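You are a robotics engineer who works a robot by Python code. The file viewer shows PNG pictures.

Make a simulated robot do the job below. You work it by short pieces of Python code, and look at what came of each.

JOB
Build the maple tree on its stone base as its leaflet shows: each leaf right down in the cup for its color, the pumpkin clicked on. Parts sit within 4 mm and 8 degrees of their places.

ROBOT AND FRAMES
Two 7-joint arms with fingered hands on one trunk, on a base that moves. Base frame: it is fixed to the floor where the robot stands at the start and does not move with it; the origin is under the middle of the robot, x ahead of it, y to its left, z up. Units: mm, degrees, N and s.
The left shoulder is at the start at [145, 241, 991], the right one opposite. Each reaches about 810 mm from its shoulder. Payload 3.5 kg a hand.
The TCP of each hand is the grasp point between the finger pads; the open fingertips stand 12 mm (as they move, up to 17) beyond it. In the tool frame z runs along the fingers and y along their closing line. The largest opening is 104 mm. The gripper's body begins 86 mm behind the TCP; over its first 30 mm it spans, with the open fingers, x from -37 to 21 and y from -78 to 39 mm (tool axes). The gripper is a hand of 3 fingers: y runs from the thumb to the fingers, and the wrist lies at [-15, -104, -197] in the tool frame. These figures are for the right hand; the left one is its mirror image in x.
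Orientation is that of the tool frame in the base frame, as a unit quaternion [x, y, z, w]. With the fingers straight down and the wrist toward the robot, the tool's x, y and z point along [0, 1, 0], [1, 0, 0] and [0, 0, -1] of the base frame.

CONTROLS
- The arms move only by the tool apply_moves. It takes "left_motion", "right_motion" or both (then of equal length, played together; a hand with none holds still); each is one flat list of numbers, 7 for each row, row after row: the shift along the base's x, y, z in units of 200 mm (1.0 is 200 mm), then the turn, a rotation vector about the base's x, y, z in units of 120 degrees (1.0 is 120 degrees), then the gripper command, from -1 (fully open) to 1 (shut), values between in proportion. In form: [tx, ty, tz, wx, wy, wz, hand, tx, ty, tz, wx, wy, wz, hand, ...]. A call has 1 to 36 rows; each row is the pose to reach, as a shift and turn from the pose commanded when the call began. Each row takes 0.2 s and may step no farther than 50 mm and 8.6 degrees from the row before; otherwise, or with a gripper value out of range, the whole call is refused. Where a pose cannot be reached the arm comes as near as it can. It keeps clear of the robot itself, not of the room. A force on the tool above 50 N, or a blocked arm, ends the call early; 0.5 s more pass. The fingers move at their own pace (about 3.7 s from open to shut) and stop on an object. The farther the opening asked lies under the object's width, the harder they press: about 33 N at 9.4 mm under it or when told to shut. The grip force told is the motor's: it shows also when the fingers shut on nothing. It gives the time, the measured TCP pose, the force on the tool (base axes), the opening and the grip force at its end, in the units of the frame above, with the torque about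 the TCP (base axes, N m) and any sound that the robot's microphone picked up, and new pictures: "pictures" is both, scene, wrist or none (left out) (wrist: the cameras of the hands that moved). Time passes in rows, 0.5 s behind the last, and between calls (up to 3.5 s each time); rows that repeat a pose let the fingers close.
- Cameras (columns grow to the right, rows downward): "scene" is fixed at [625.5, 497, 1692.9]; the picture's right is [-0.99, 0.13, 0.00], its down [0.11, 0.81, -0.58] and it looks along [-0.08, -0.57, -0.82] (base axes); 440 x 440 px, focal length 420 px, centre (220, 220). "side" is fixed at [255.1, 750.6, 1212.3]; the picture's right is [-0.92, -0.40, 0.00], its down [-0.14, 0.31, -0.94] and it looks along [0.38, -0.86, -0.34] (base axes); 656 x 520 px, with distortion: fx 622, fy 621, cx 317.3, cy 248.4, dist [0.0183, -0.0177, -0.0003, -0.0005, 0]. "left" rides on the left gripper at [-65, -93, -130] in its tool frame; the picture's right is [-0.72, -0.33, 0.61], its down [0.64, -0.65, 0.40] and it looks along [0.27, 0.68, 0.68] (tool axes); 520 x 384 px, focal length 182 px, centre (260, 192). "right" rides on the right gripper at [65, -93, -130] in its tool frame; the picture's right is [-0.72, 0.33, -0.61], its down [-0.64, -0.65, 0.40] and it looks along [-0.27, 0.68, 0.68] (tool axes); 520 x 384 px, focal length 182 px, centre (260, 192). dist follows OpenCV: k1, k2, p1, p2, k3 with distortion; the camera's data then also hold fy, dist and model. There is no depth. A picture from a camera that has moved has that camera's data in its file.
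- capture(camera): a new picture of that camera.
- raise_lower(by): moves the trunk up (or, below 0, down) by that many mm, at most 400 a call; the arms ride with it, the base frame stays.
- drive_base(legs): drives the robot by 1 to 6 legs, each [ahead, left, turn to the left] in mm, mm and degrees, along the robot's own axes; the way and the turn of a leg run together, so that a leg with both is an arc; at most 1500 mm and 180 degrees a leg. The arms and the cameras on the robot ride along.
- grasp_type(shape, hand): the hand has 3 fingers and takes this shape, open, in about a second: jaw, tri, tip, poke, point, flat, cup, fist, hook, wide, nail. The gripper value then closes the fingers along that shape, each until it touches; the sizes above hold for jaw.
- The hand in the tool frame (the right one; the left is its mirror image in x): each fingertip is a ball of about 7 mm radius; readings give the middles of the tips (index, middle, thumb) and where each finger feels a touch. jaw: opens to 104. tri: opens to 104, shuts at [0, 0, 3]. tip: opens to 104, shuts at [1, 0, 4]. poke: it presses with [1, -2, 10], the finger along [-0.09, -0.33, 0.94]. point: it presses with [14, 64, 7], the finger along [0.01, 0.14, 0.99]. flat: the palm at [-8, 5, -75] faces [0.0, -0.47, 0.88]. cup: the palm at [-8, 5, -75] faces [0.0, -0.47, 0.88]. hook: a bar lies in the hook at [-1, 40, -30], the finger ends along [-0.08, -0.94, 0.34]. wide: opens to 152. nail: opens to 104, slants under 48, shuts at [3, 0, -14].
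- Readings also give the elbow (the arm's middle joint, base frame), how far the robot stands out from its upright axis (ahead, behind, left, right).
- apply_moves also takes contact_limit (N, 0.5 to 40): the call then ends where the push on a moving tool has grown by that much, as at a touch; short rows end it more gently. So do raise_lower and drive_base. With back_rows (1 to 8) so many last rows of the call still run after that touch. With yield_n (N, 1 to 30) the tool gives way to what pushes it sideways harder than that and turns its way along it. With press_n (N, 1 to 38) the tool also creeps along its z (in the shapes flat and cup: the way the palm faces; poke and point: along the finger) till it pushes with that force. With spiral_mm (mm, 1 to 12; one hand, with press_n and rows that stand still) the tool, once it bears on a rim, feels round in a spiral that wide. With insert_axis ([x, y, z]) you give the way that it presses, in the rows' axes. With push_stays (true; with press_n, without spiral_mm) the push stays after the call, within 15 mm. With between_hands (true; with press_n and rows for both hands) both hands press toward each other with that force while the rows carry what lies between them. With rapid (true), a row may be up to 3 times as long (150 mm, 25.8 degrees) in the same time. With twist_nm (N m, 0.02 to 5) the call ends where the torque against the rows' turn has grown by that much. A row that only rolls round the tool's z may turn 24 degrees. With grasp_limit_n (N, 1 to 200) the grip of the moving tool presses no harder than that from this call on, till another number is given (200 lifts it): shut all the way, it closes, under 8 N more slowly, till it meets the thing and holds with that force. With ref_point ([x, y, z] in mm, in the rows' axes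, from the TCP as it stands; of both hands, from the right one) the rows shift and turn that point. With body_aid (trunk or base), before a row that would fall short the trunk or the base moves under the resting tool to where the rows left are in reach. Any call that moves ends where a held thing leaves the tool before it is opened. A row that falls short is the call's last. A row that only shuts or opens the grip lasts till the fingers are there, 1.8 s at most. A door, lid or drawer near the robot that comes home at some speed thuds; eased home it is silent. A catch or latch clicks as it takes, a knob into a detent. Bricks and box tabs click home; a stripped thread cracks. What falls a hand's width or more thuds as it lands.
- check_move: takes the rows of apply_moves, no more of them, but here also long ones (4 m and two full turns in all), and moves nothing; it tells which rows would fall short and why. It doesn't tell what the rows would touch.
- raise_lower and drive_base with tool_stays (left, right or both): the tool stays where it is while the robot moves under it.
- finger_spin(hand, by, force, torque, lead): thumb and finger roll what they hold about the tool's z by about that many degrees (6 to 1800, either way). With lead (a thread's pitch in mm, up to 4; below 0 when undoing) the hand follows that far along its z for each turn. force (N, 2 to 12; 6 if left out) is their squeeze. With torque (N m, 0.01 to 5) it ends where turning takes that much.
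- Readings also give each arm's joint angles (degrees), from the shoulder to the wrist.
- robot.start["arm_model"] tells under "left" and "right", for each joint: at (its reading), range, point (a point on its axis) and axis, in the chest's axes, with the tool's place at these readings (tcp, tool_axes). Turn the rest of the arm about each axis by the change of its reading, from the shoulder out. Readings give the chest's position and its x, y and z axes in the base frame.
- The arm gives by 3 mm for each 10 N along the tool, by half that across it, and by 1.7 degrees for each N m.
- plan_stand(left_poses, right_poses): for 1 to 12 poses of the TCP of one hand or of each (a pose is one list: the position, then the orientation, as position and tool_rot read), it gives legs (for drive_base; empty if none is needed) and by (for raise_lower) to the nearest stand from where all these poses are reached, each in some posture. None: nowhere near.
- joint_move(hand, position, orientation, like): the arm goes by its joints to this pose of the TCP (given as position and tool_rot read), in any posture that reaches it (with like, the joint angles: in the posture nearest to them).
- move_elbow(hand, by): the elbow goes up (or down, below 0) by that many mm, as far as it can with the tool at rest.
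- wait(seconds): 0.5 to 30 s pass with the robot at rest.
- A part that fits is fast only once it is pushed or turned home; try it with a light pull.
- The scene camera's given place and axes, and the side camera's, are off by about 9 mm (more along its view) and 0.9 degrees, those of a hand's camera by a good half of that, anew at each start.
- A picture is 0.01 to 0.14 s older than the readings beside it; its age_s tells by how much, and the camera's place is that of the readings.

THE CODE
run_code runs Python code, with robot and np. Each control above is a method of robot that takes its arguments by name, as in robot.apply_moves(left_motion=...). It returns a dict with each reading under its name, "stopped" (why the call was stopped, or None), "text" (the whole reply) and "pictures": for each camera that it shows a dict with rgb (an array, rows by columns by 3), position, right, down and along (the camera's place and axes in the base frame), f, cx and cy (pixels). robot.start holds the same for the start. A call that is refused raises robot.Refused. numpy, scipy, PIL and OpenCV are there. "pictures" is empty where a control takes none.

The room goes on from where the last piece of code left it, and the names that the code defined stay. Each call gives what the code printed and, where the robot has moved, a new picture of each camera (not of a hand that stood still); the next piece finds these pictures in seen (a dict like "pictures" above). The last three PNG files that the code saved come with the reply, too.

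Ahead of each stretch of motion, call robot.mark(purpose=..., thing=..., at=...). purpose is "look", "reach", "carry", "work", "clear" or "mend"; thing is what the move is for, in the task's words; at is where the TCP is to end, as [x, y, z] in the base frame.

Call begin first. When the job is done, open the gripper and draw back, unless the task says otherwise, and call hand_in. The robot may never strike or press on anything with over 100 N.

Request:
begin()

```text
The code runs in /workdir/runs/start0.
t: 0.0
left_position: [549.8, 24.2, 1185.5]
left_tool_rot: [0.707, 0.708, 0.0, 0.001]
left_contact_force: [0.0, 0.2, 0.1]
left_moment: [0.0, -0.01, -0.01]
left_opening: 103.5
left_grip_force: 0.1
left_shape: jaw
left_fingertips: [[-6.1, 57.9, 2.2], [11.2, 59.7, 4.1], [-0.2, -59.0, 1.7]]
left_joint angles: [148.7, 2.4, -61.1, 58.9, 75.1, -115.2, 53.4]
left_elbow: [371.8, 228.6, 1188.4]
right_position: [417.7, -332.0, 1083.0]
right_tool_rot: [0.707, 0.707, 0.0, 0.0]
right_contact_force: [-0.1, -0.3, 0.2]
right_moment: [0.04, 0.0, -0.04]
right_opening: 103.7
right_grip_force: 0.1
right_shape: jaw
right_fingertips: [[5.8, 57.9, 3.0], [-10.7, 58.9, 3.2], [-0.1, -58.8, 3.1]]
right_joint angles: [143.0, 70.7, -58.0, 117.4, 102.2, -115.2, 49.0]
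right_elbow: [240.8, -517.4, 1069.0]
trunk travel left (down, up): [-92.0, 662.0]
robot x, y, heading: [3.5, -3.1, 0.0]
stands out: [626.0, 240.0, 306.0, 589.0]
chest position: [125.8, -0.5, 998.3]
chest axes: [[0.9366, 0.0, -0.3503], [0.0, 1.0, 0.0], [0.3503, 0.0, 0.9366]]
at 0 s; pictures: scene, right, left, side
```

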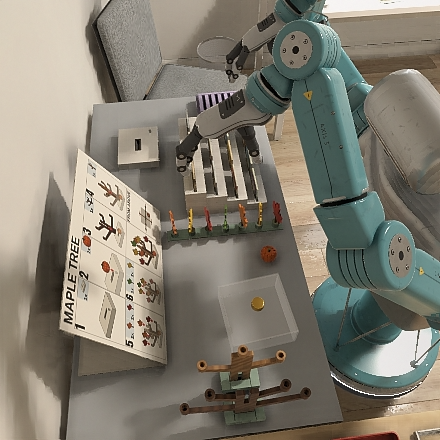

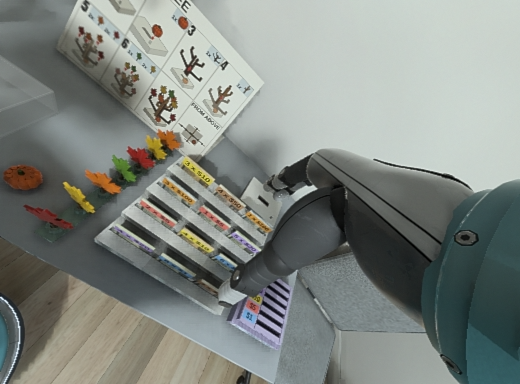

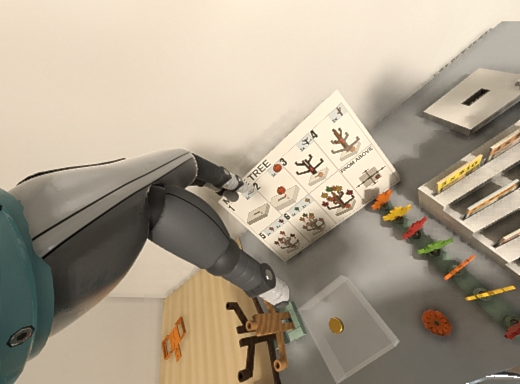

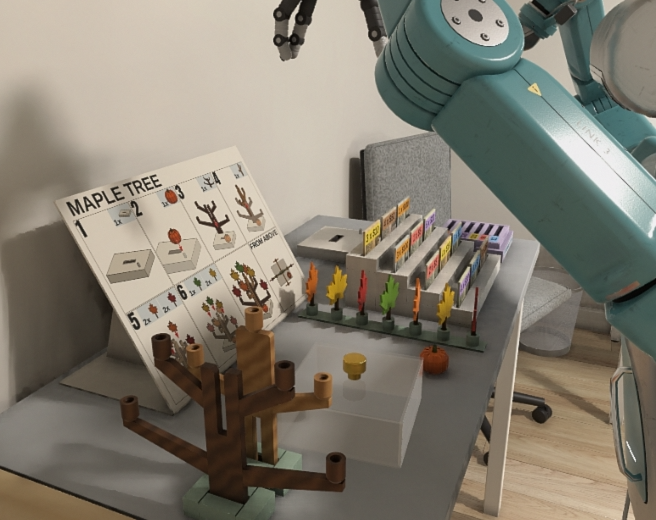

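```python
from PIL import Image
import cv2
print(robot.start.keys())
P=robot.start['pictures']
for k,v in P.items():
    print(k,{a:(b if a!='rgb' else b.shape) for a,b in v.items()})
def zoom(p,box,s,name):
    im=Image.fromarray(p['rgb']).crop(box); im=im.resize((int(im.width*s),int(im.height*s)),Image.BICUBIC); im.save(name)
zoom(P['side'],(40,130,330,420),4,'a.png')
zoom(P['left'],(210,80,410,270),6,'b.png')
zoom(P['right'],(50,0,270,160),6,'c.png')
print(robot.start['arm_model'])
```

```text
dict_keys(['stopped', 'text', 't', 'left_position', 'left_tool_rot', 'left_contact_force', 'left_moment', 'left_opening', 'left_grip_force', 'left_shape', 'left_fingertips', 'left_joint angles', 'left_elbow', 'right_position', 'right_tool_rot', 'right_contact_force', 'right_moment', 'right_opening', 'right_grip_force', 'right_shape', 'right_fingertips', 'right_joint angles', 'right_elbow', 'trunk travel left (down, up)', 'robot x, y, heading', 'stands out', 'chest position', 'chest axes', 'pictures', 'arm_model'])
scene {'position': array([ 625.5,  497. , 1692.9]), 'right': array([-0.9909,  0.1344,  0.    ]), 'down': array([ 0.1096,  0.8085, -0.5781]), 'along': array([-0.0777, -0.5729, -0.8159]), 'f': 420.2, 'cx': 220.0, 'cy': 220.0, 'age_s': 0.083, 'rgb': (440, 440, 3)}
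right {'position': array([ 323.7, -267.2, 1210.8]), 'right': array([ 0.3259, -0.719 ,  0.6139]), 'down': array([-0.6528, -0.6409, -0.404 ]), 'along': array([ 0.6838, -0.2691, -0.6782]), 'f': 182.2, 'cx': 260.0, 'cy': 192.0, 'age_s': 0.086, 'rgb': (384, 520, 3)}
left {'position': array([ 456.7,  -38.5, 1316. ]), 'right': array([-0.3254, -0.7181, -0.6152]), 'down': array([-0.6516,  0.6417, -0.4045]), 'along': array([ 0.6853,  0.2693, -0.6767]), 'f': 182.2, 'cx': 260.0, 'cy': 192.0, 'age_s': 0.077, 'rgb': (384, 520, 3)}
side {'position': array([ 255.1,  750.6, 1212.3]), 'right': array([-0.915 , -0.4034,  0.    ]), 'down': array([-0.1354,  0.307 , -0.942 ]), 'along': array([ 0.38  , -0.862 , -0.3356]), 'f': 622.0, 'cx': 317.3, 'cy': 248.4, 'fy': 621.0, 'dist': array([ 0.0183, -0.0177, -0.0003, -0.0005,  0.    ]), 'model': 'radial', 'age_s': 0.09, 'rgb': (520, 656, 3)}
{'left': {'at': [148.72, 2.42, -61.1, 58.85, 75.1, -115.17, 53.4], 'range': [[-66.0, 170.0], [-23.0, 147.0], [-147.0, 147.0], [2.0, 144.0], [-164.0, 164.0], [-115.0, 115.0], [-172.0, 172.0]], 'point': [[20.0, 173.5, 0.0], [20.0, 240.5, 0.0], [66.9, 244.3, 77.3], [165.1, 228.1, 265.7], [177.6, 177.4, 343.3], [164.6, 39.9, 472.7], [211.0, 39.9, 443.2]], 'axis': [[0.0, -1.0, 0.0], [-0.8547, 0.0, 0.5192], [-0.5187, -0.0423, -0.8539], [0.7588, -0.4828, -0.4371], [0.0687, 0.7267, -0.6835], [-0.4308, -0.5963, -0.6773], [-0.8436, -0.0004, 0.5369]], 'slides': [False, False, False, False, False, False, False], 'tcp': [331.6, 24.9, 324.6], 'tool_axes': [[-0.0004, 1.0, 0.0001], [0.9365, 0.0003, 0.3506], [0.3506, 0.0003, -0.9365]]}, 'right': {'at': [142.99, 70.68, -57.98, 117.42, 102.19, -115.17, 49.01], 'range': [[-66.0, 170.0], [-23.0, 147.0], [-147.0, 147.0], [2.0, 144.0], [-164.0, 164.0], [-115.0, 115.0], [-172.0, 172.0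]], 'point': [[20.0, -173.5, 0.0], [20.0, -240.5, 0.0], [38.0, -325.9, 23.9], [81.8, -517.1, 107.2], [84.0, -476.5, 191.6], [76.5, -347.1, 329.5], [122.9, -347.1, 300.0]], 'axis': [[0.0, -1.0, 0.0], [0.7985, 0.0, -0.6019], [0.1992, -0.9437, 0.2642], [-0.9782, -0.1754, 0.1109], [-0.04, 0.6836, 0.7287], [0.4057, -0.6554, 0.6371], [0.8435, -0.0001, -0.5372]], 'slides': [False, False, False, False, False, False, False], 'tcp': [243.4, -332.0, 181.4], 'tool_axes': [[-0.0003, 1.0, -0.0006], [0.9366, 0.0005, 0.3503], [0.3503, -0.0005, -0.9366]]}}
at 0 s; pictures: a.png, b.png, c.png
```

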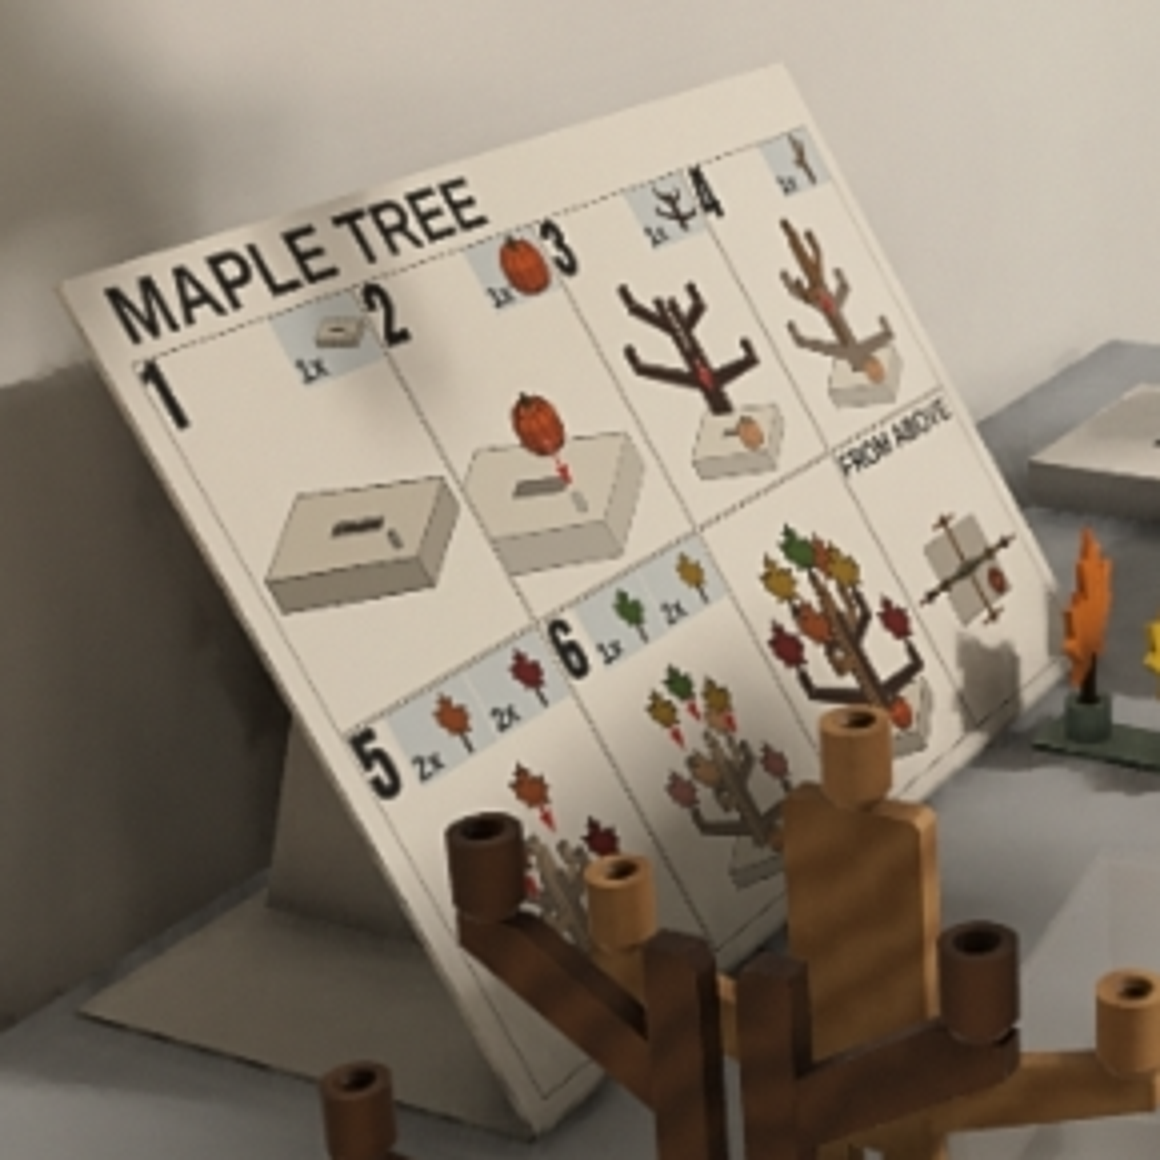

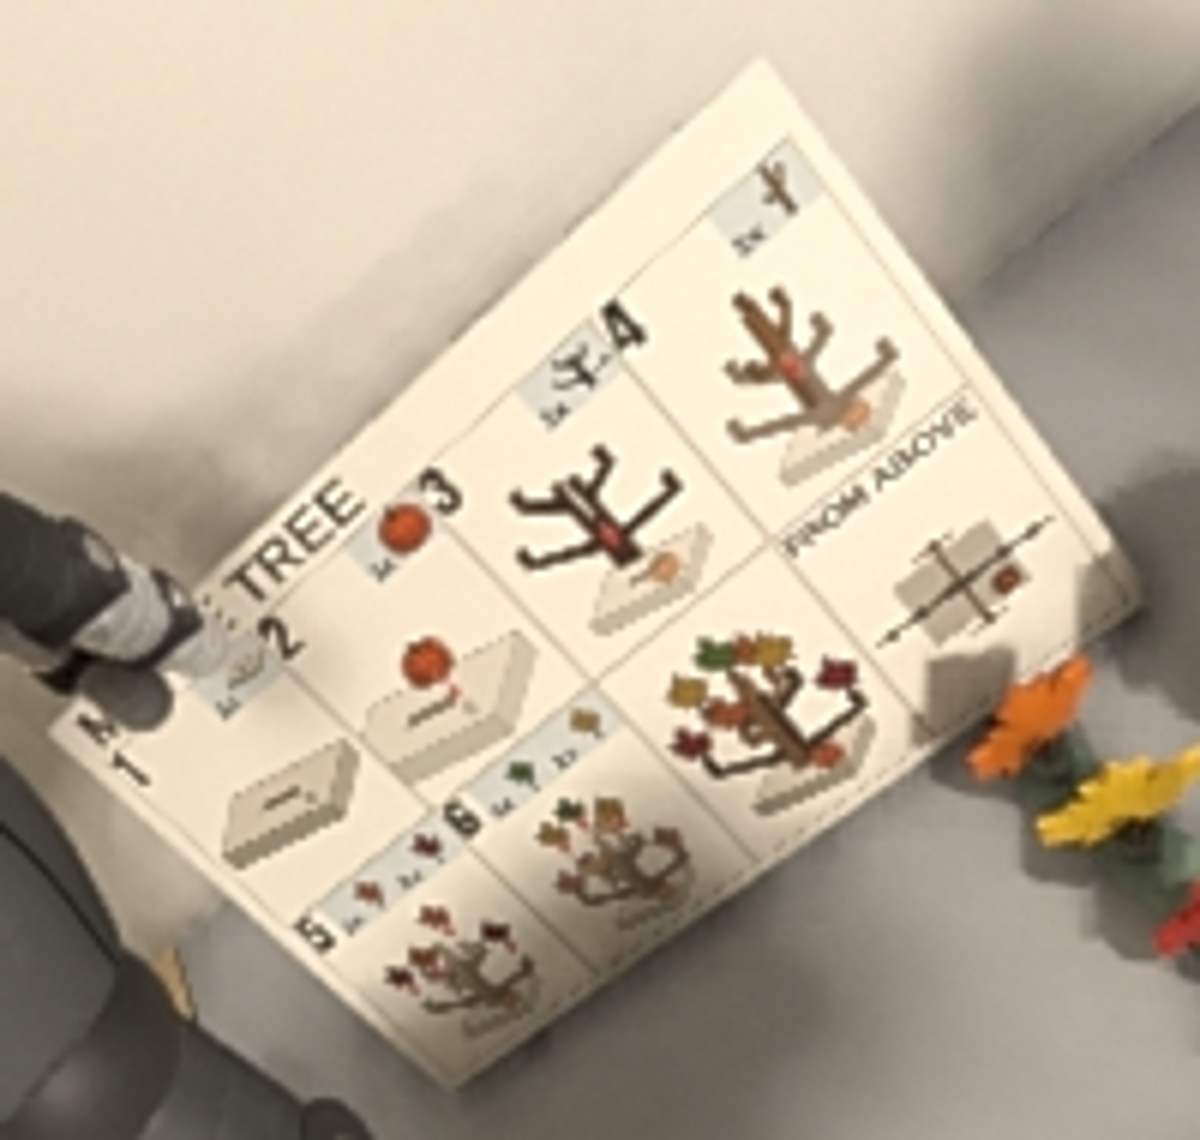

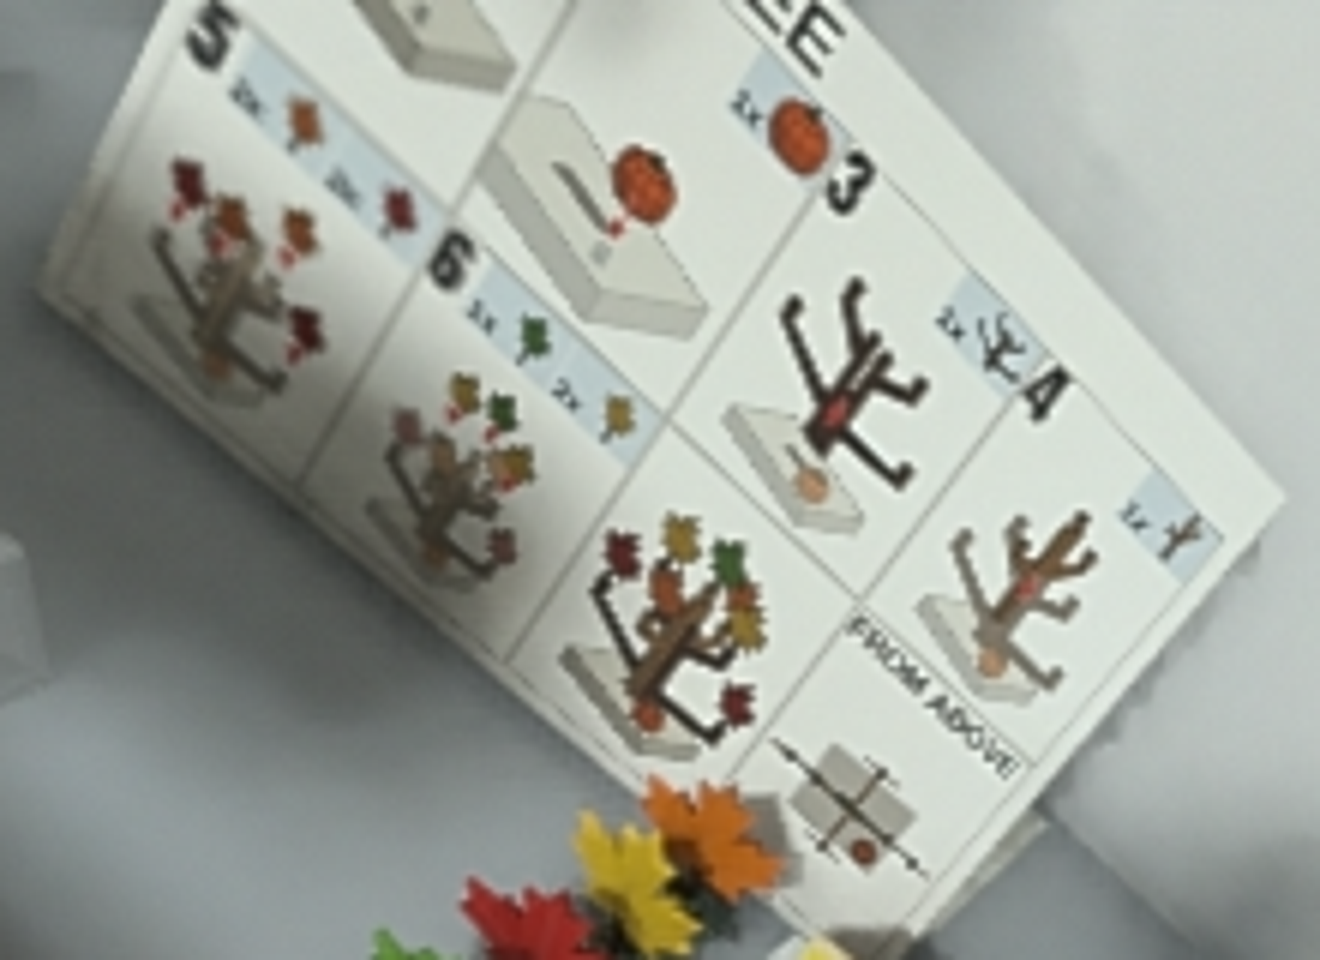

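```python
def cap(cam,n=6):
    acc=None
    for i in range(n):
        r=robot.capture(camera=cam); p=r['pictures'][cam]
        acc=p['rgb'].astype(np.float32) if acc is None else acc+p['rgb']
    q=dict(p); q['rgb']=np.clip(acc/n+0.5,0,255).astype(np.uint8); return q
S0={c:cap(c) for c in ['scene','side','left','right']}
from PIL import ImageDraw
def zoom(p,box,s,name,grid=10,pts=None,gam=1.0):
    a=p['rgb']
    if gam!=1.0: a=(255*(a/255.)**gam).astype(np.uint8)
    im=Image.fromarray(a).crop(box); im=im.resize((int(im.width*s),int(im.height*s)),Image.BICUBIC)
    d=ImageDraw.Draw(im)
    if grid:
        for x in range((box[0]//grid+1)*grid,box[2],grid):
            X=(x-box[0])*s; d.line([(X,0),(X,6)],fill=(0,255,255)); d.text((X+1,6),str(x),fill=(0,255,255))
        for y in range((box[1]//grid+1)*grid,box[3],grid):
            Y=(y-box[1])*s; d.line([(0,Y),(6,Y)],fill=(0,255,255)); d.text((8,Y-4),str(y),fill=(0,255,255))
    if pts is not None:
        for u,v in pts:
            X=(u-box[0])*s;Y=(v-box[1])*s
            d.line([(X-4,Y),(X+4,Y)],fill=(255,0,255));d.line([(X,Y-4),(X,Y+4)],fill=(255,0,255))
    im.save(name)
zoom(S0['side'],(100,290,380,520),4.5,'a.png')
zoom(S0['side'],(280,190,530,400),5,'b.png')
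zoom(S0['scene'],(100,100,320,440),4,'c.png')
```

```text
at 0 s; pictures: a.png, b.png, c.png
```

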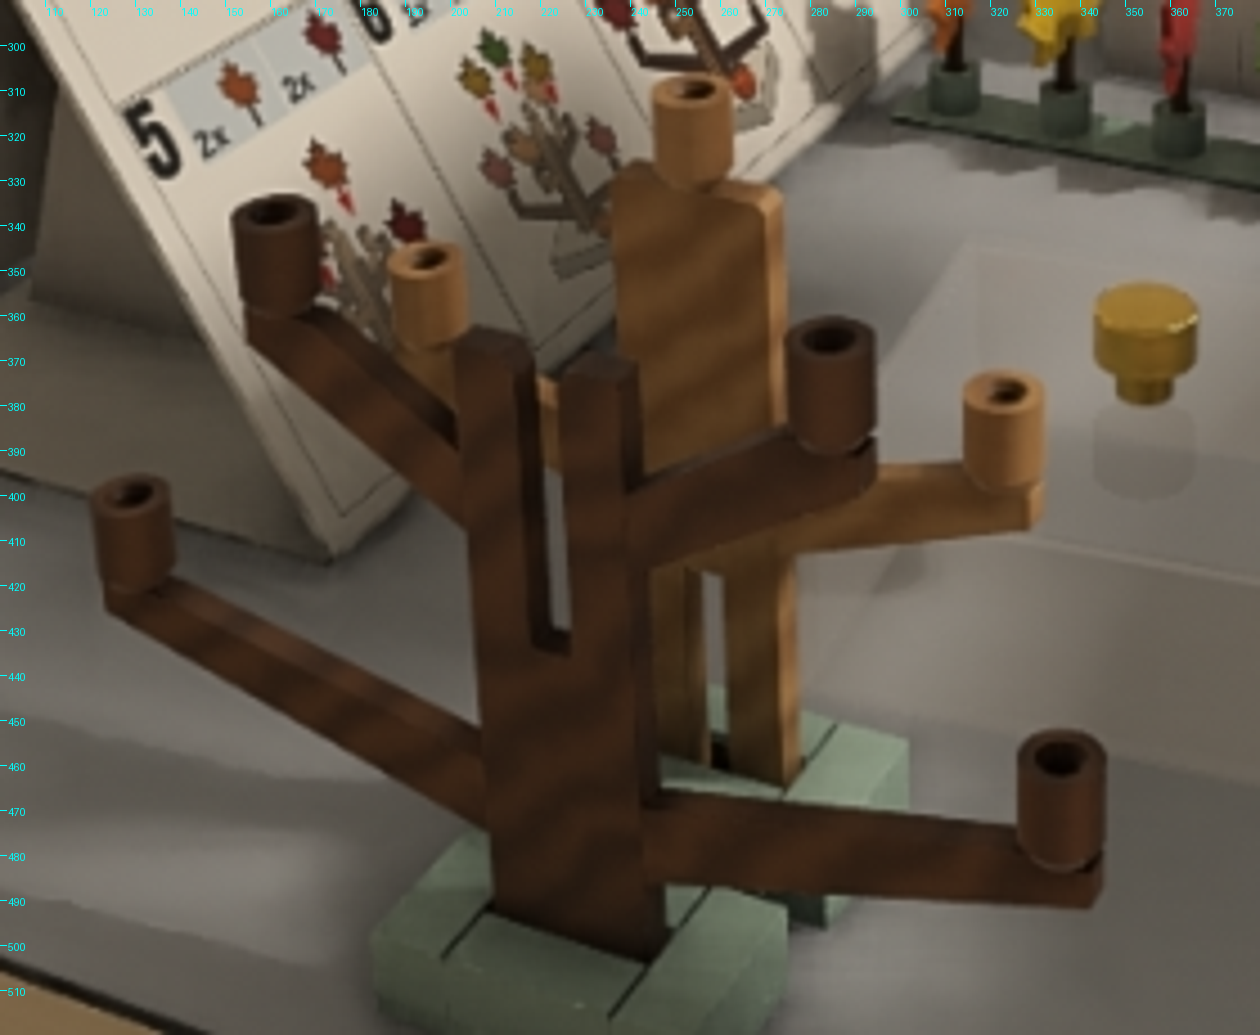

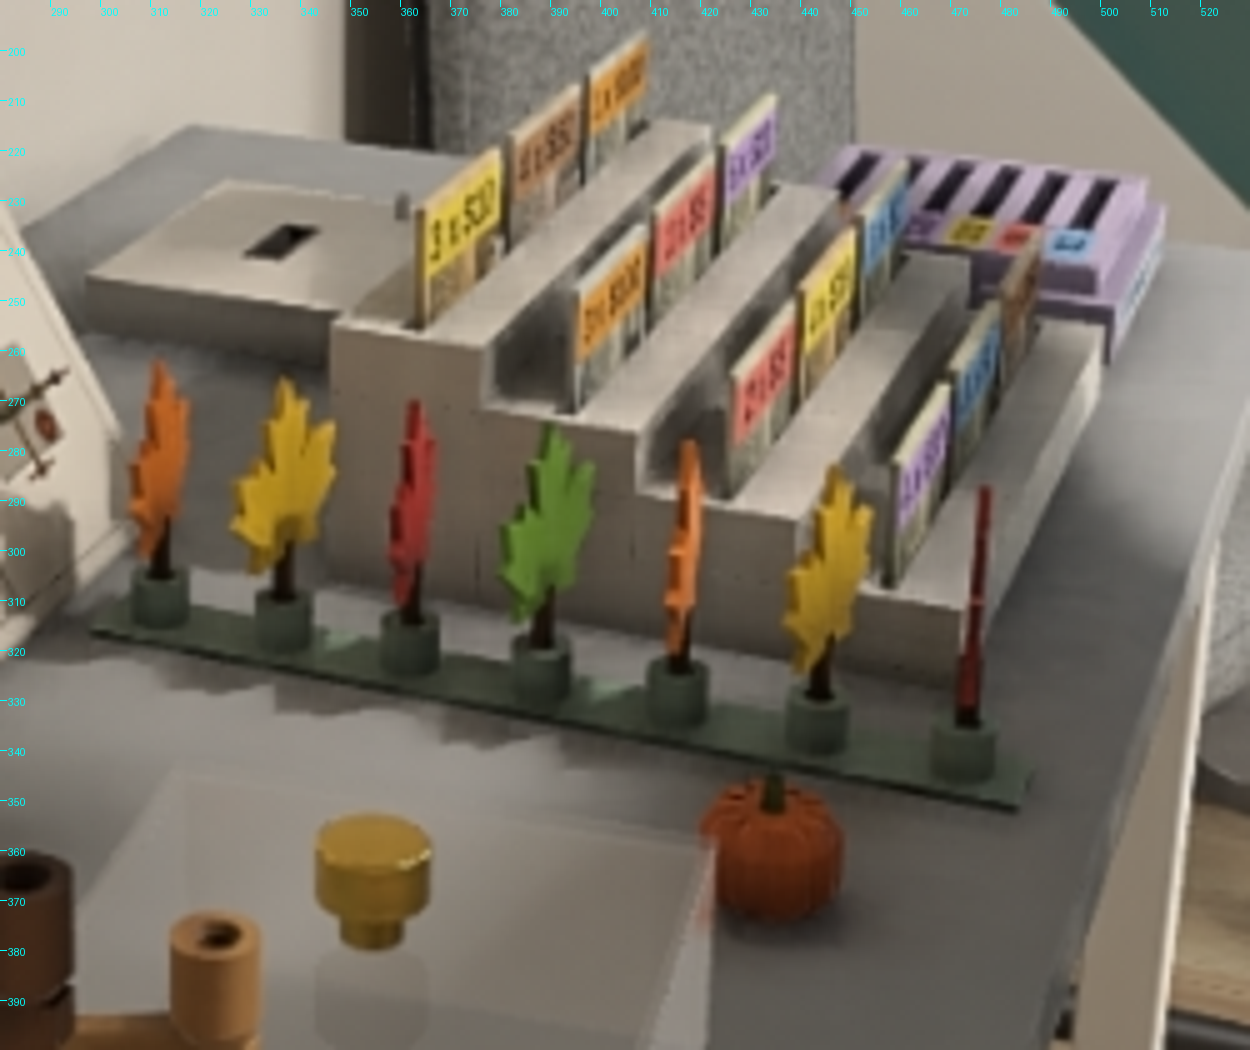

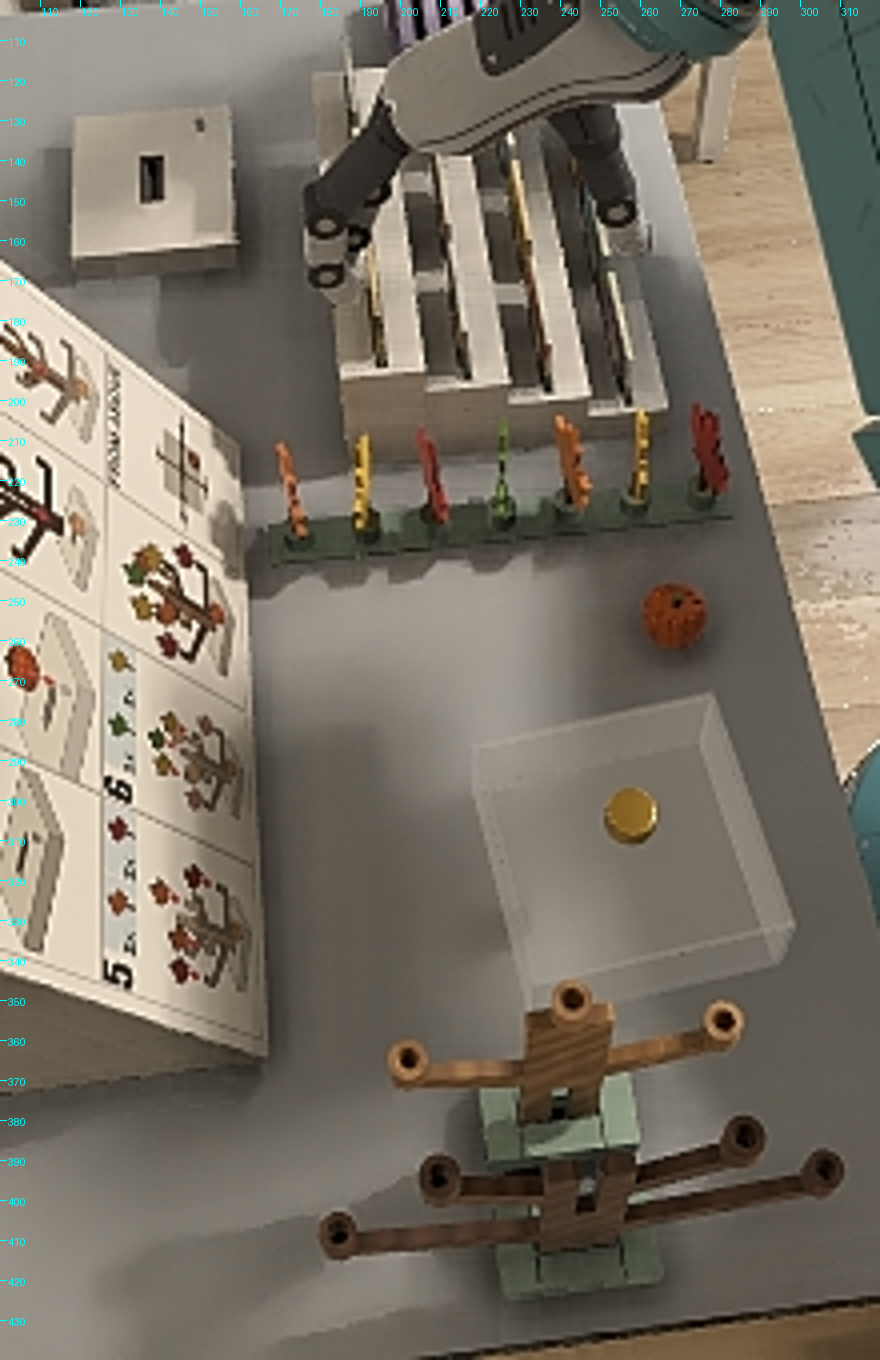

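```python
zoom(S0['left'],(360,50,520,350),4.5,'a.png')
zoom(S0['right'],(0,120,300,360),4.5,'b.png')
zoom(S0['left'],(210,260,410,384),6,'c.png')
```

```text
at 0 s; pictures: a.png, b.png, c.png
```

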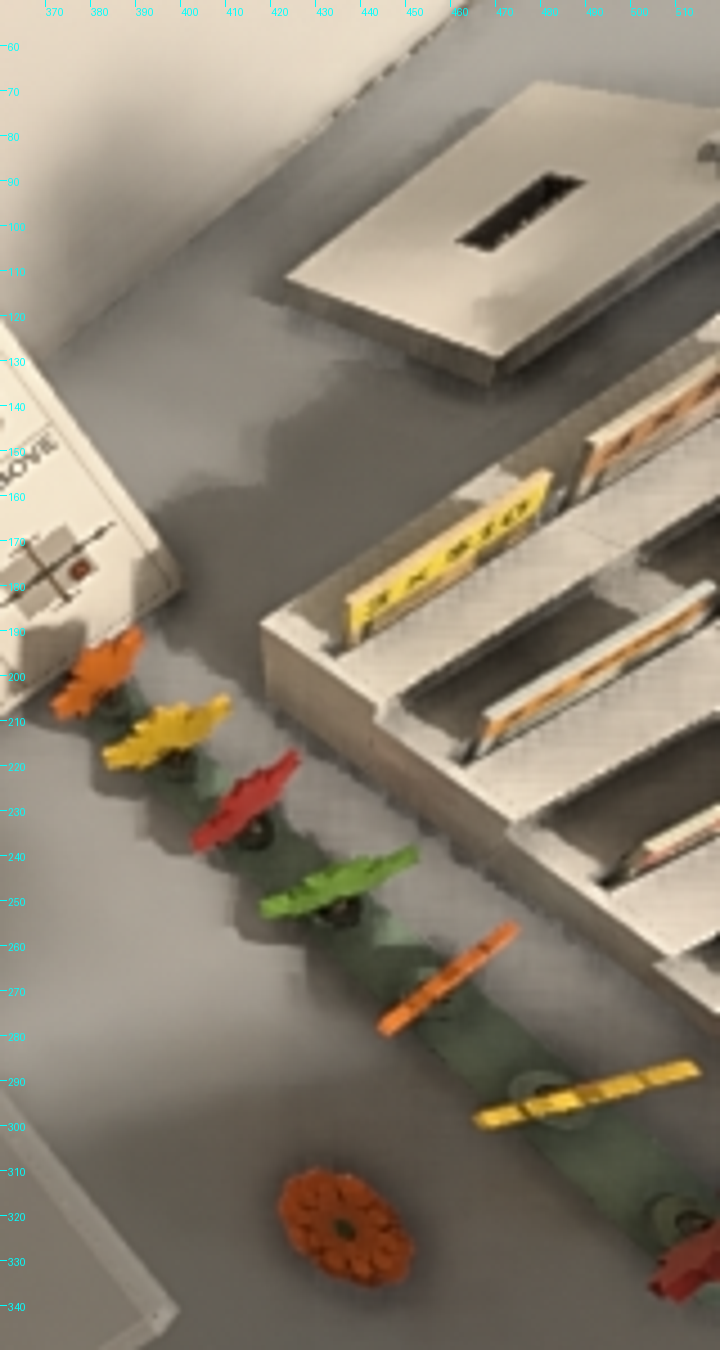

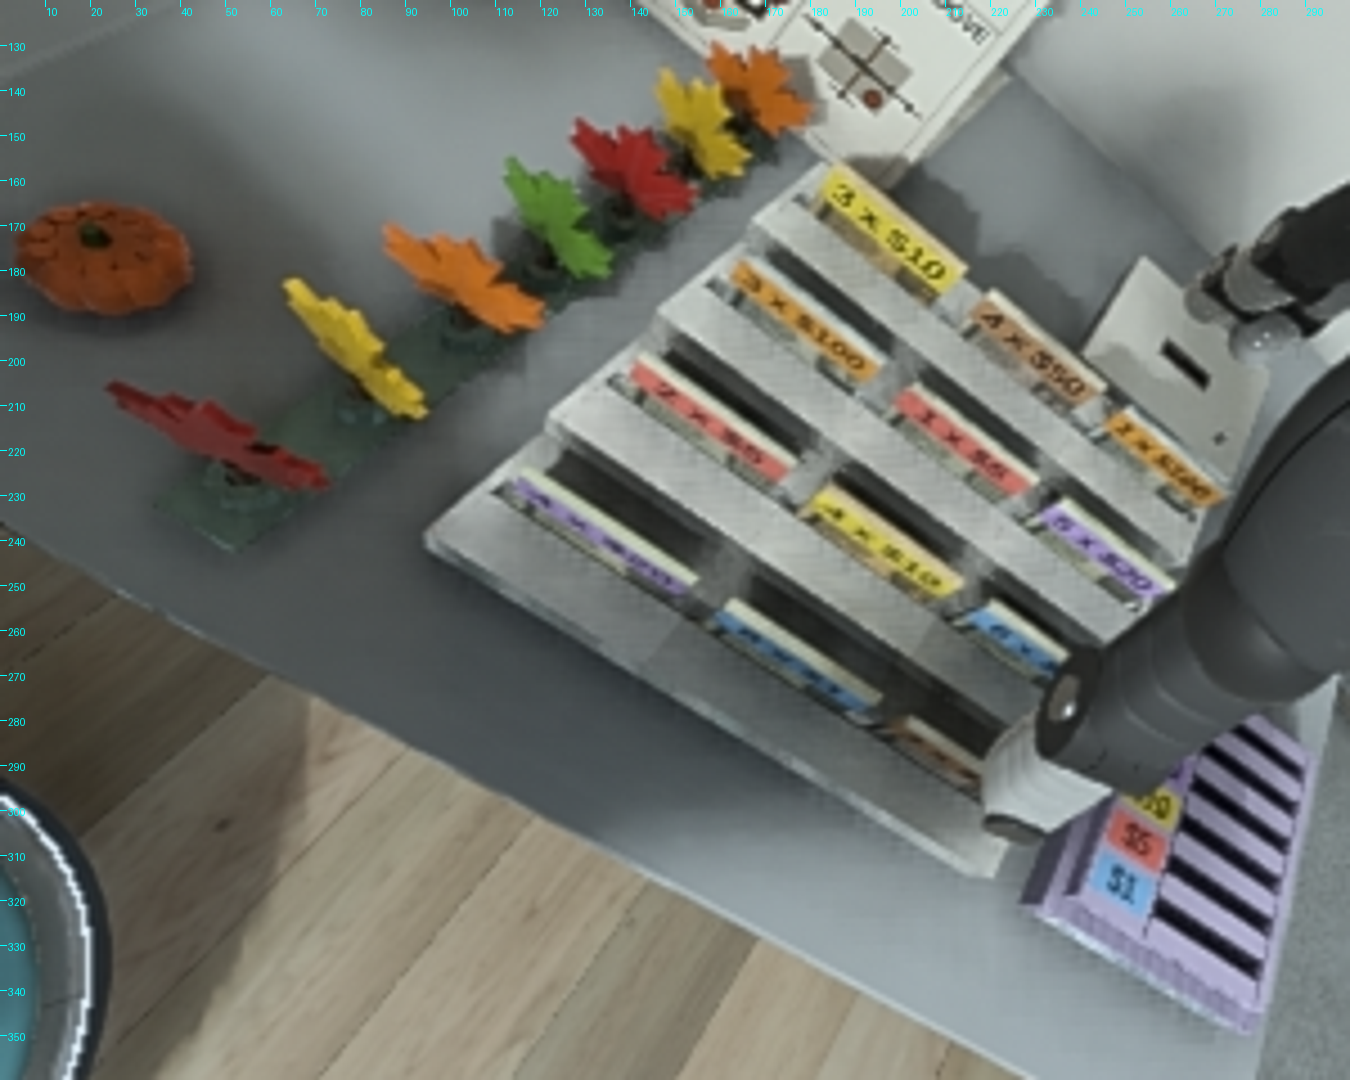

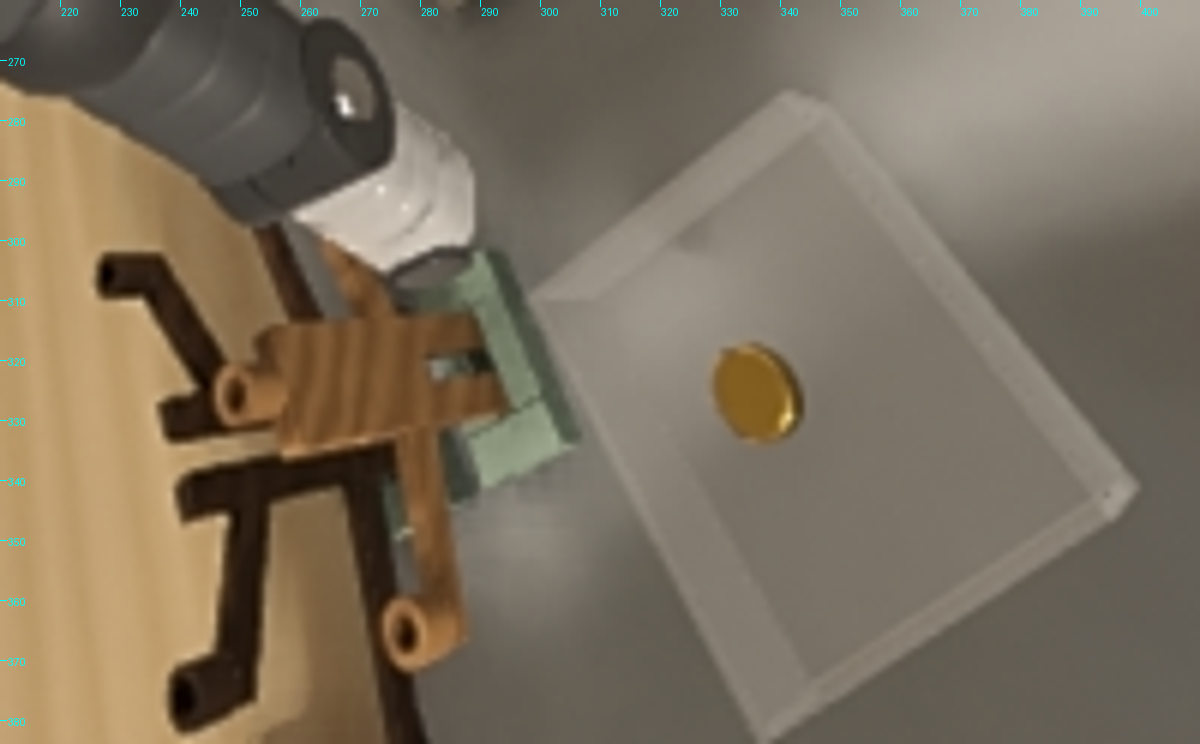

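```python
zoom(S0['scene'],(110,115,170,175),16,'a.png',grid=5)
zoom(S0['scene'],(160,190,290,270),10,'b.png',grid=5)
zoom(S0['scene'],(175,335,315,430),9,'c.png',grid=5)
```

```text
at 0 s; pictures: a.png, b.png, c.png
```

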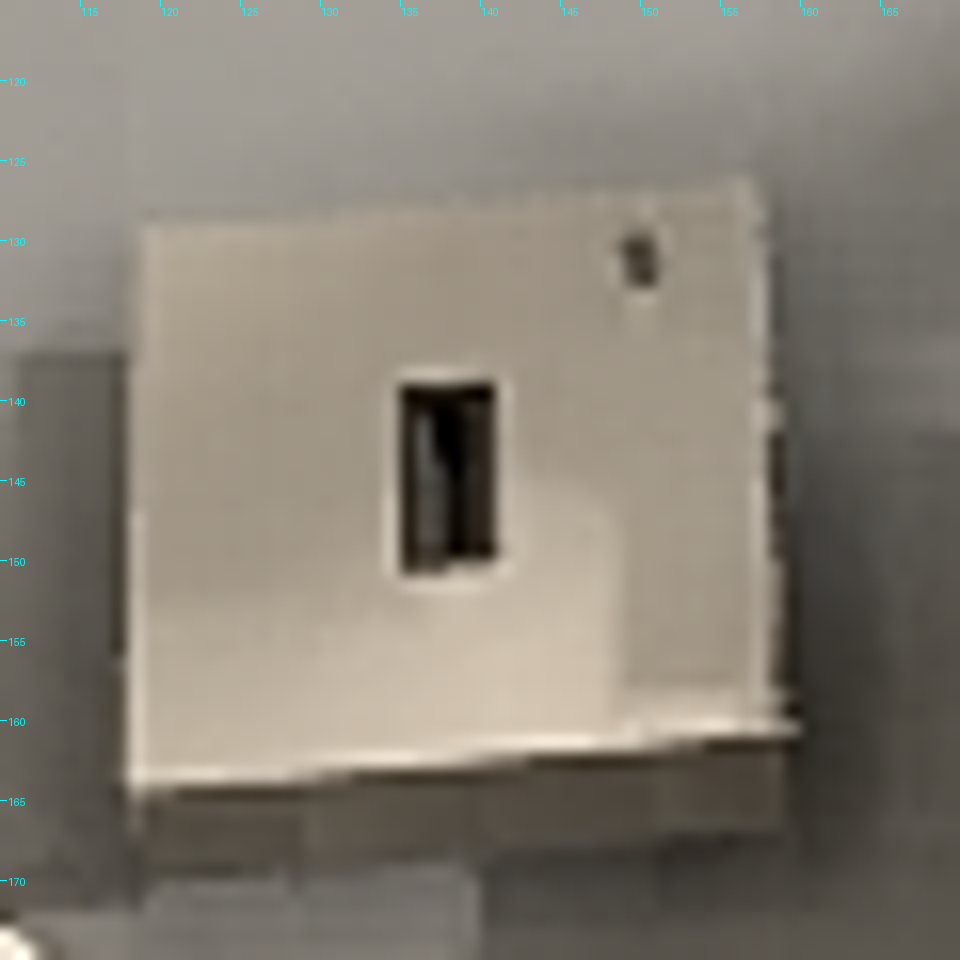

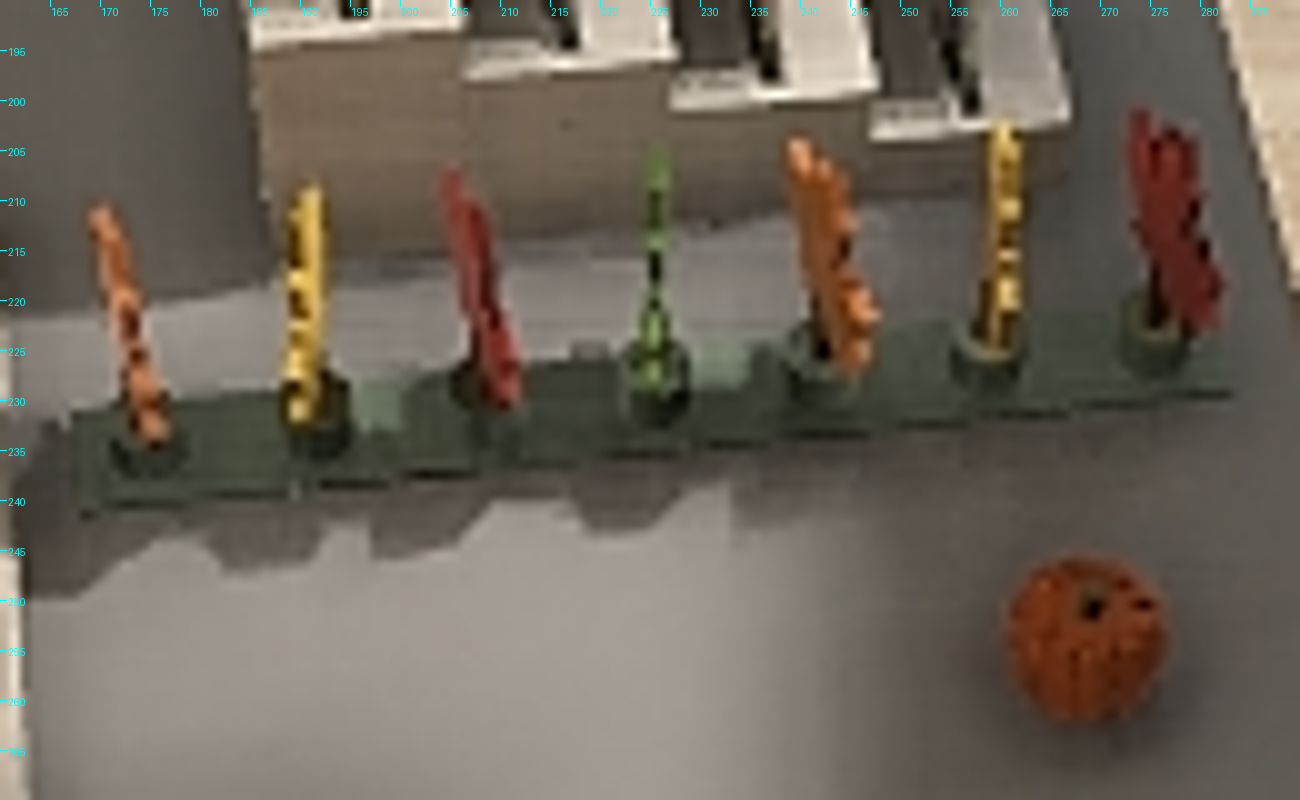

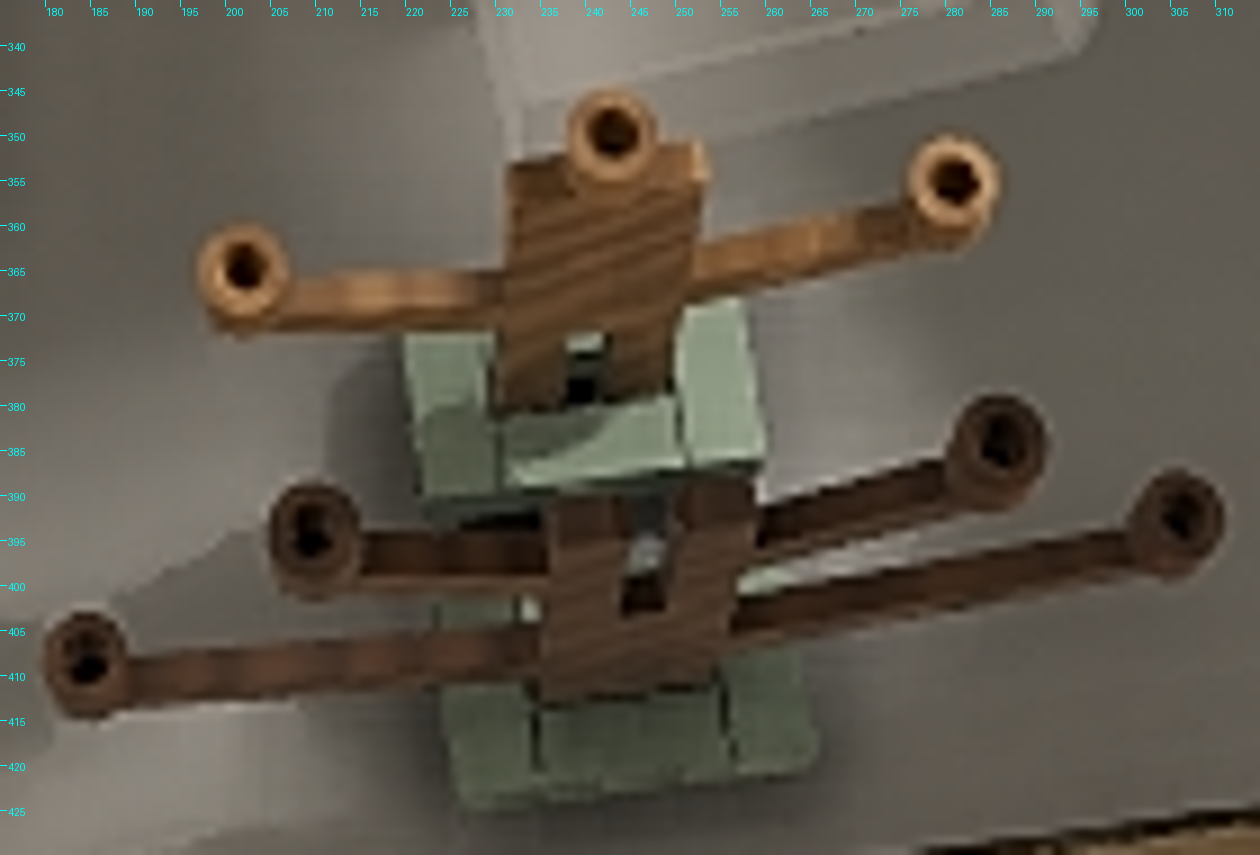

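```python
from scipy.spatial.transform import Rotation as Rot
from scipy.optimize import least_squares
np.set_printoptions(precision=2,suppress=True,linewidth=160)
CAMS=['scene','side','left','right']
CORR={c:np.zeros(6) for c in CAMS}
VIEWS={}
def addview(key,cam,p):
    q=dict(p); q['cam']=cam; VIEWS[key]=q; return q
for c in CAMS: addview(c+'0',c,S0[c])
def campose(p,corr=None):
    if corr is None: corr=CORR[p['cam']]
    if '_R' not in p:
        R=np.array([p['right'],p['down'],p['along']]).T
        U,_,Vt=np.linalg.svd(R); p['_R']=U@Vt
    R=p['_R']
    return np.array(p['position'])+R@corr[:3], R@Rot.from_rotvec(np.radians(corr[3:])).as_matrix()
def proj(p,X,corr=None):
    C,R=campose(p,corr); Y=(np.atleast_2d(X)-C)@R
    x=Y[:,0]/Y[:,2]; y=Y[:,1]/Y[:,2]
    if 'dist' in p:
        k1,k2,p1,p2,k3=p['dist']; r2=x*x+y*y; k=1+k1*r2+k2*r2*r2
        x,y=x*k+2*p1*x*y+p2*(r2+2*x*x), y*k+p1*(r2+2*y*y)+2*p2*x*y
    out=np.c_[p['f']*x+p['cx'],p.get('fy',p['f'])*y+p['cy']]
    return out[0] if np.ndim(X)==1 else out
def ray(p,u,v):
    C,R=campose(p); x=(u-p['cx'])/p['f']; y=(v-p['cy'])/p.get('fy',p['f'])
    if 'dist' in p:
        x,y=cv2.undistortPoints(np.array([[[x,y]]],float),np.eye(3),np.array(p['dist'],float))[0,0]
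    d=R@np.array([x,y,1]); return C,d/np.linalg.norm(d)
def onz(p,u,v,z):
    C,d=ray(p,u,v); return C+d*(z-C[2])/d[2]
def tri(obs):
    A=np.zeros((3,3));b=np.zeros(3)
    for k,(u,v) in obs.items():
        C,d=ray(VIEWS[k],u,v); M=np.eye(3)-np.outer(d,d); A+=M;b+=M@C
    return np.linalg.solve(A,b)
OBS={
'b++':{'scene0':(117.8,164.2),'side0':(297.2,245.2),'left0':(423.3,111.6),'right0':(254,177.1)},
'b+-':{'scene0':(118.6,128.9),'side0':(324.4,226.2),'left0':(479.3,68.0)},
'b-+':{'scene0':(159.1,160.8),'left0':(470.4,130.0)},
'slot':{'scene0':(138.0,144.75),'side0':(336.2,238.4),'left0':(475.8,97.1),'right0':(263.3,200.9)},
'pegtop':{'scene0':(149.9,129.5),'side0':(360.4,228.8),'right0':(271.3,216.5)},
'pstem':{'scene0':(269.3,248.8),'side0':(434.7,344.8),'left0':(436.6,322.8),'right0':(20.8,171.3)},
'knob':{'scene0':(257.8,303.3),'side0':(354.5,358.0),'left0':(334.8,325.3)},
'Ltop':{'scene0':(243.0,349.6),'side0':(253.8,309.9),'left0':(249.1,325.6)},
'L-':{'scene0':(281.0,354.9),'side0':(323.3,376.7),'left0':(277.6,365.7)},
'L+':{'scene0':(202,364.5),'side0':(195,347.3)},
'Du+':{'scene0':(209.7,394.4),'side0':(161.1,336.9),'left0':(227.6,305.6)},
'Du-':{'scene0':(286.2,384.2),'side0':(284.4,365.2),'left0':(240.5,376)},
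'Dl+':{'scene0':(184.6,408.4),'side0':(129.2,399.6)},
'Dl-':{'scene0':(306,392.3),'side0':(335.6,458.2)},
'rack++':{'scene0':(185,194.8),'side0':(346,254),'left0':(417.8,188.2),'right0':(166.7,168.7)},
'rack-+':{'scene0':(267,202),'side0':(473.5,311.5),'right0':(94.3,239.5)},
'strip-+':{'scene0':(283.5,229.3),'side0':(483.5,351),'right0':(33.5,231.5)},
}
KNOWN={}  # name -> (xyz, sigma)
PTS={}
def ba(verbose=True,extra=None):
    names=list(OBS); 
    x0=np.r_[np.concatenate([CORR[c] for c in CAMS]),np.concatenate([KNOWN[n][0] if n in KNOWN else tri(OBS[n]) for n in names])]
    def res(x,ret=False):
        cor={c:x[6*i:6*i+6] for i,c in enumerate(CAMS)}; X=x[24:].reshape(-1,3); r=[];det={}
        for k,p in VIEWS.items():
            idx=[i for i,n in enumerate(names) if k in OBS[n]]
            if not idx: continue
            e=proj(p,X[idx],cor[p['cam']])-np.array([OBS[names[i]][k] for i in idx]); r.append(e.ravel()/0.45)
            for i,ee in zip(idx,e): det.setdefault(names[i],{})[k]=ee
        for i,n in enumerate(names):
            if n in KNOWN: r.append((X[i]-KNOWN[n][0])/KNOWN[n][1])
        for c in CAMS:
            s=1 if c in('scene','side') else 0.55
            r.append(cor[c]/(s*np.array([5,5,8,.55,.55,.55])))
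        if extra: r.append(np.array(extra(dict(zip(names,X)))))
        if ret: return cor,X,det
        return np.concatenate(r)
    s=least_squares(res,x0,loss='soft_l1',f_scale=2)
    cor,X,det=res(s.x,True); CORR.update(cor)
    sd=np.sqrt(np.diag(np.linalg.inv(s.jac.T@s.jac)))
    for i,n in enumerate(names):
        PTS[n]=X[i]
        if verbose: print(n,X[i],'sd',sd[24+3*i:27+3*i],{k:tuple(np.round(e,1).tolist()) for k,e in det[n].items() if np.abs(e).max()>0.7})
    if verbose:
        for i,c in enumerate(CAMS): print(c,CORR[c],sd[6*i:6*i+6])
ba()
zoom(S0['scene'],(165,120,275,185),11,'a.png',grid=5)
zoom(S0['side'],(260,0,400,80),9,'b.png',grid=5)
zoom(S0['scene'],(40,135,180,385),5,'c.png',grid=10)
```

```text
b++ [ 806.55 -386.13  768.99] sd [5.03 4.77 5.97] {}
b+- [ 805.93 -537.97  767.88] sd [5.47 6.26 6.6 ] {}
b-+ [ 683.99 -381.52  772.04] sd [4.49 5.21 6.86] {}
slot [ 745.62 -461.7   768.81] sd [4.86 5.31 6.17] {}
pegtop [ 705.49 -507.78  782.37] sd [4.76 5.65 6.15] {}
pstem [422.09 -32.86 783.25] sd [3.15 3.12 4.77] {}
knob [484.67 129.32 832.54] sd [3.06 3.19 4.26] {}
Ltop [544.74 262.1  943.63] sd [2.98 3.4  3.62] {}
L- [468.42 263.25 885.28] sd [2.98 3.46 3.89] {}
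L+ [620.43 261.2  884.8 ] sd [3.34 3.61 4.05] {}
Du+ [612.1  325.66 930.08] sd [3.22 3.7  3.74] {}
Du- [478.83 326.71 929.78] sd [2.95 3.63 3.65] {}
Dl+ [660.78 326.02 847.77] sd [3.6  3.92 4.3 ] {}
Dl- [429.3  327.61 846.75] sd [3.11 3.8  4.13] {}
rack++ [ 617.42 -187.6   840.72] sd [3.6  3.51 4.87] {'right0': (15.3, -12.8)}
rack-+ [ 394.69 -187.63  772.99] sd [3.26 3.26 5.14] {}
strip-+ [ 363.99 -109.72  746.86] sd [3.28 3.24 5.14] {}
scene [ 6.18  1.28  1.51 -0.1  -0.01 -0.31] [3.79 3.85 5.36 0.23 0.23 0.26]
side [-4.95  3.38 -4.75  0.08  0.11  0.42] [3.47 3.71 5.68 0.22 0.19 0.32]
left [ 5.65  0.41  1.48  0.11  0.26 -0.07] [3.12 2.37 2.99 0.23 0.26 0.19]
right [ 2.95 -4.07 -5.04  0.16 -0.62  0.34] [2.95 3.26 3.36 0.27 0.33 0.26]
at 0 s; pictures: a.png, b.png, c.png
```

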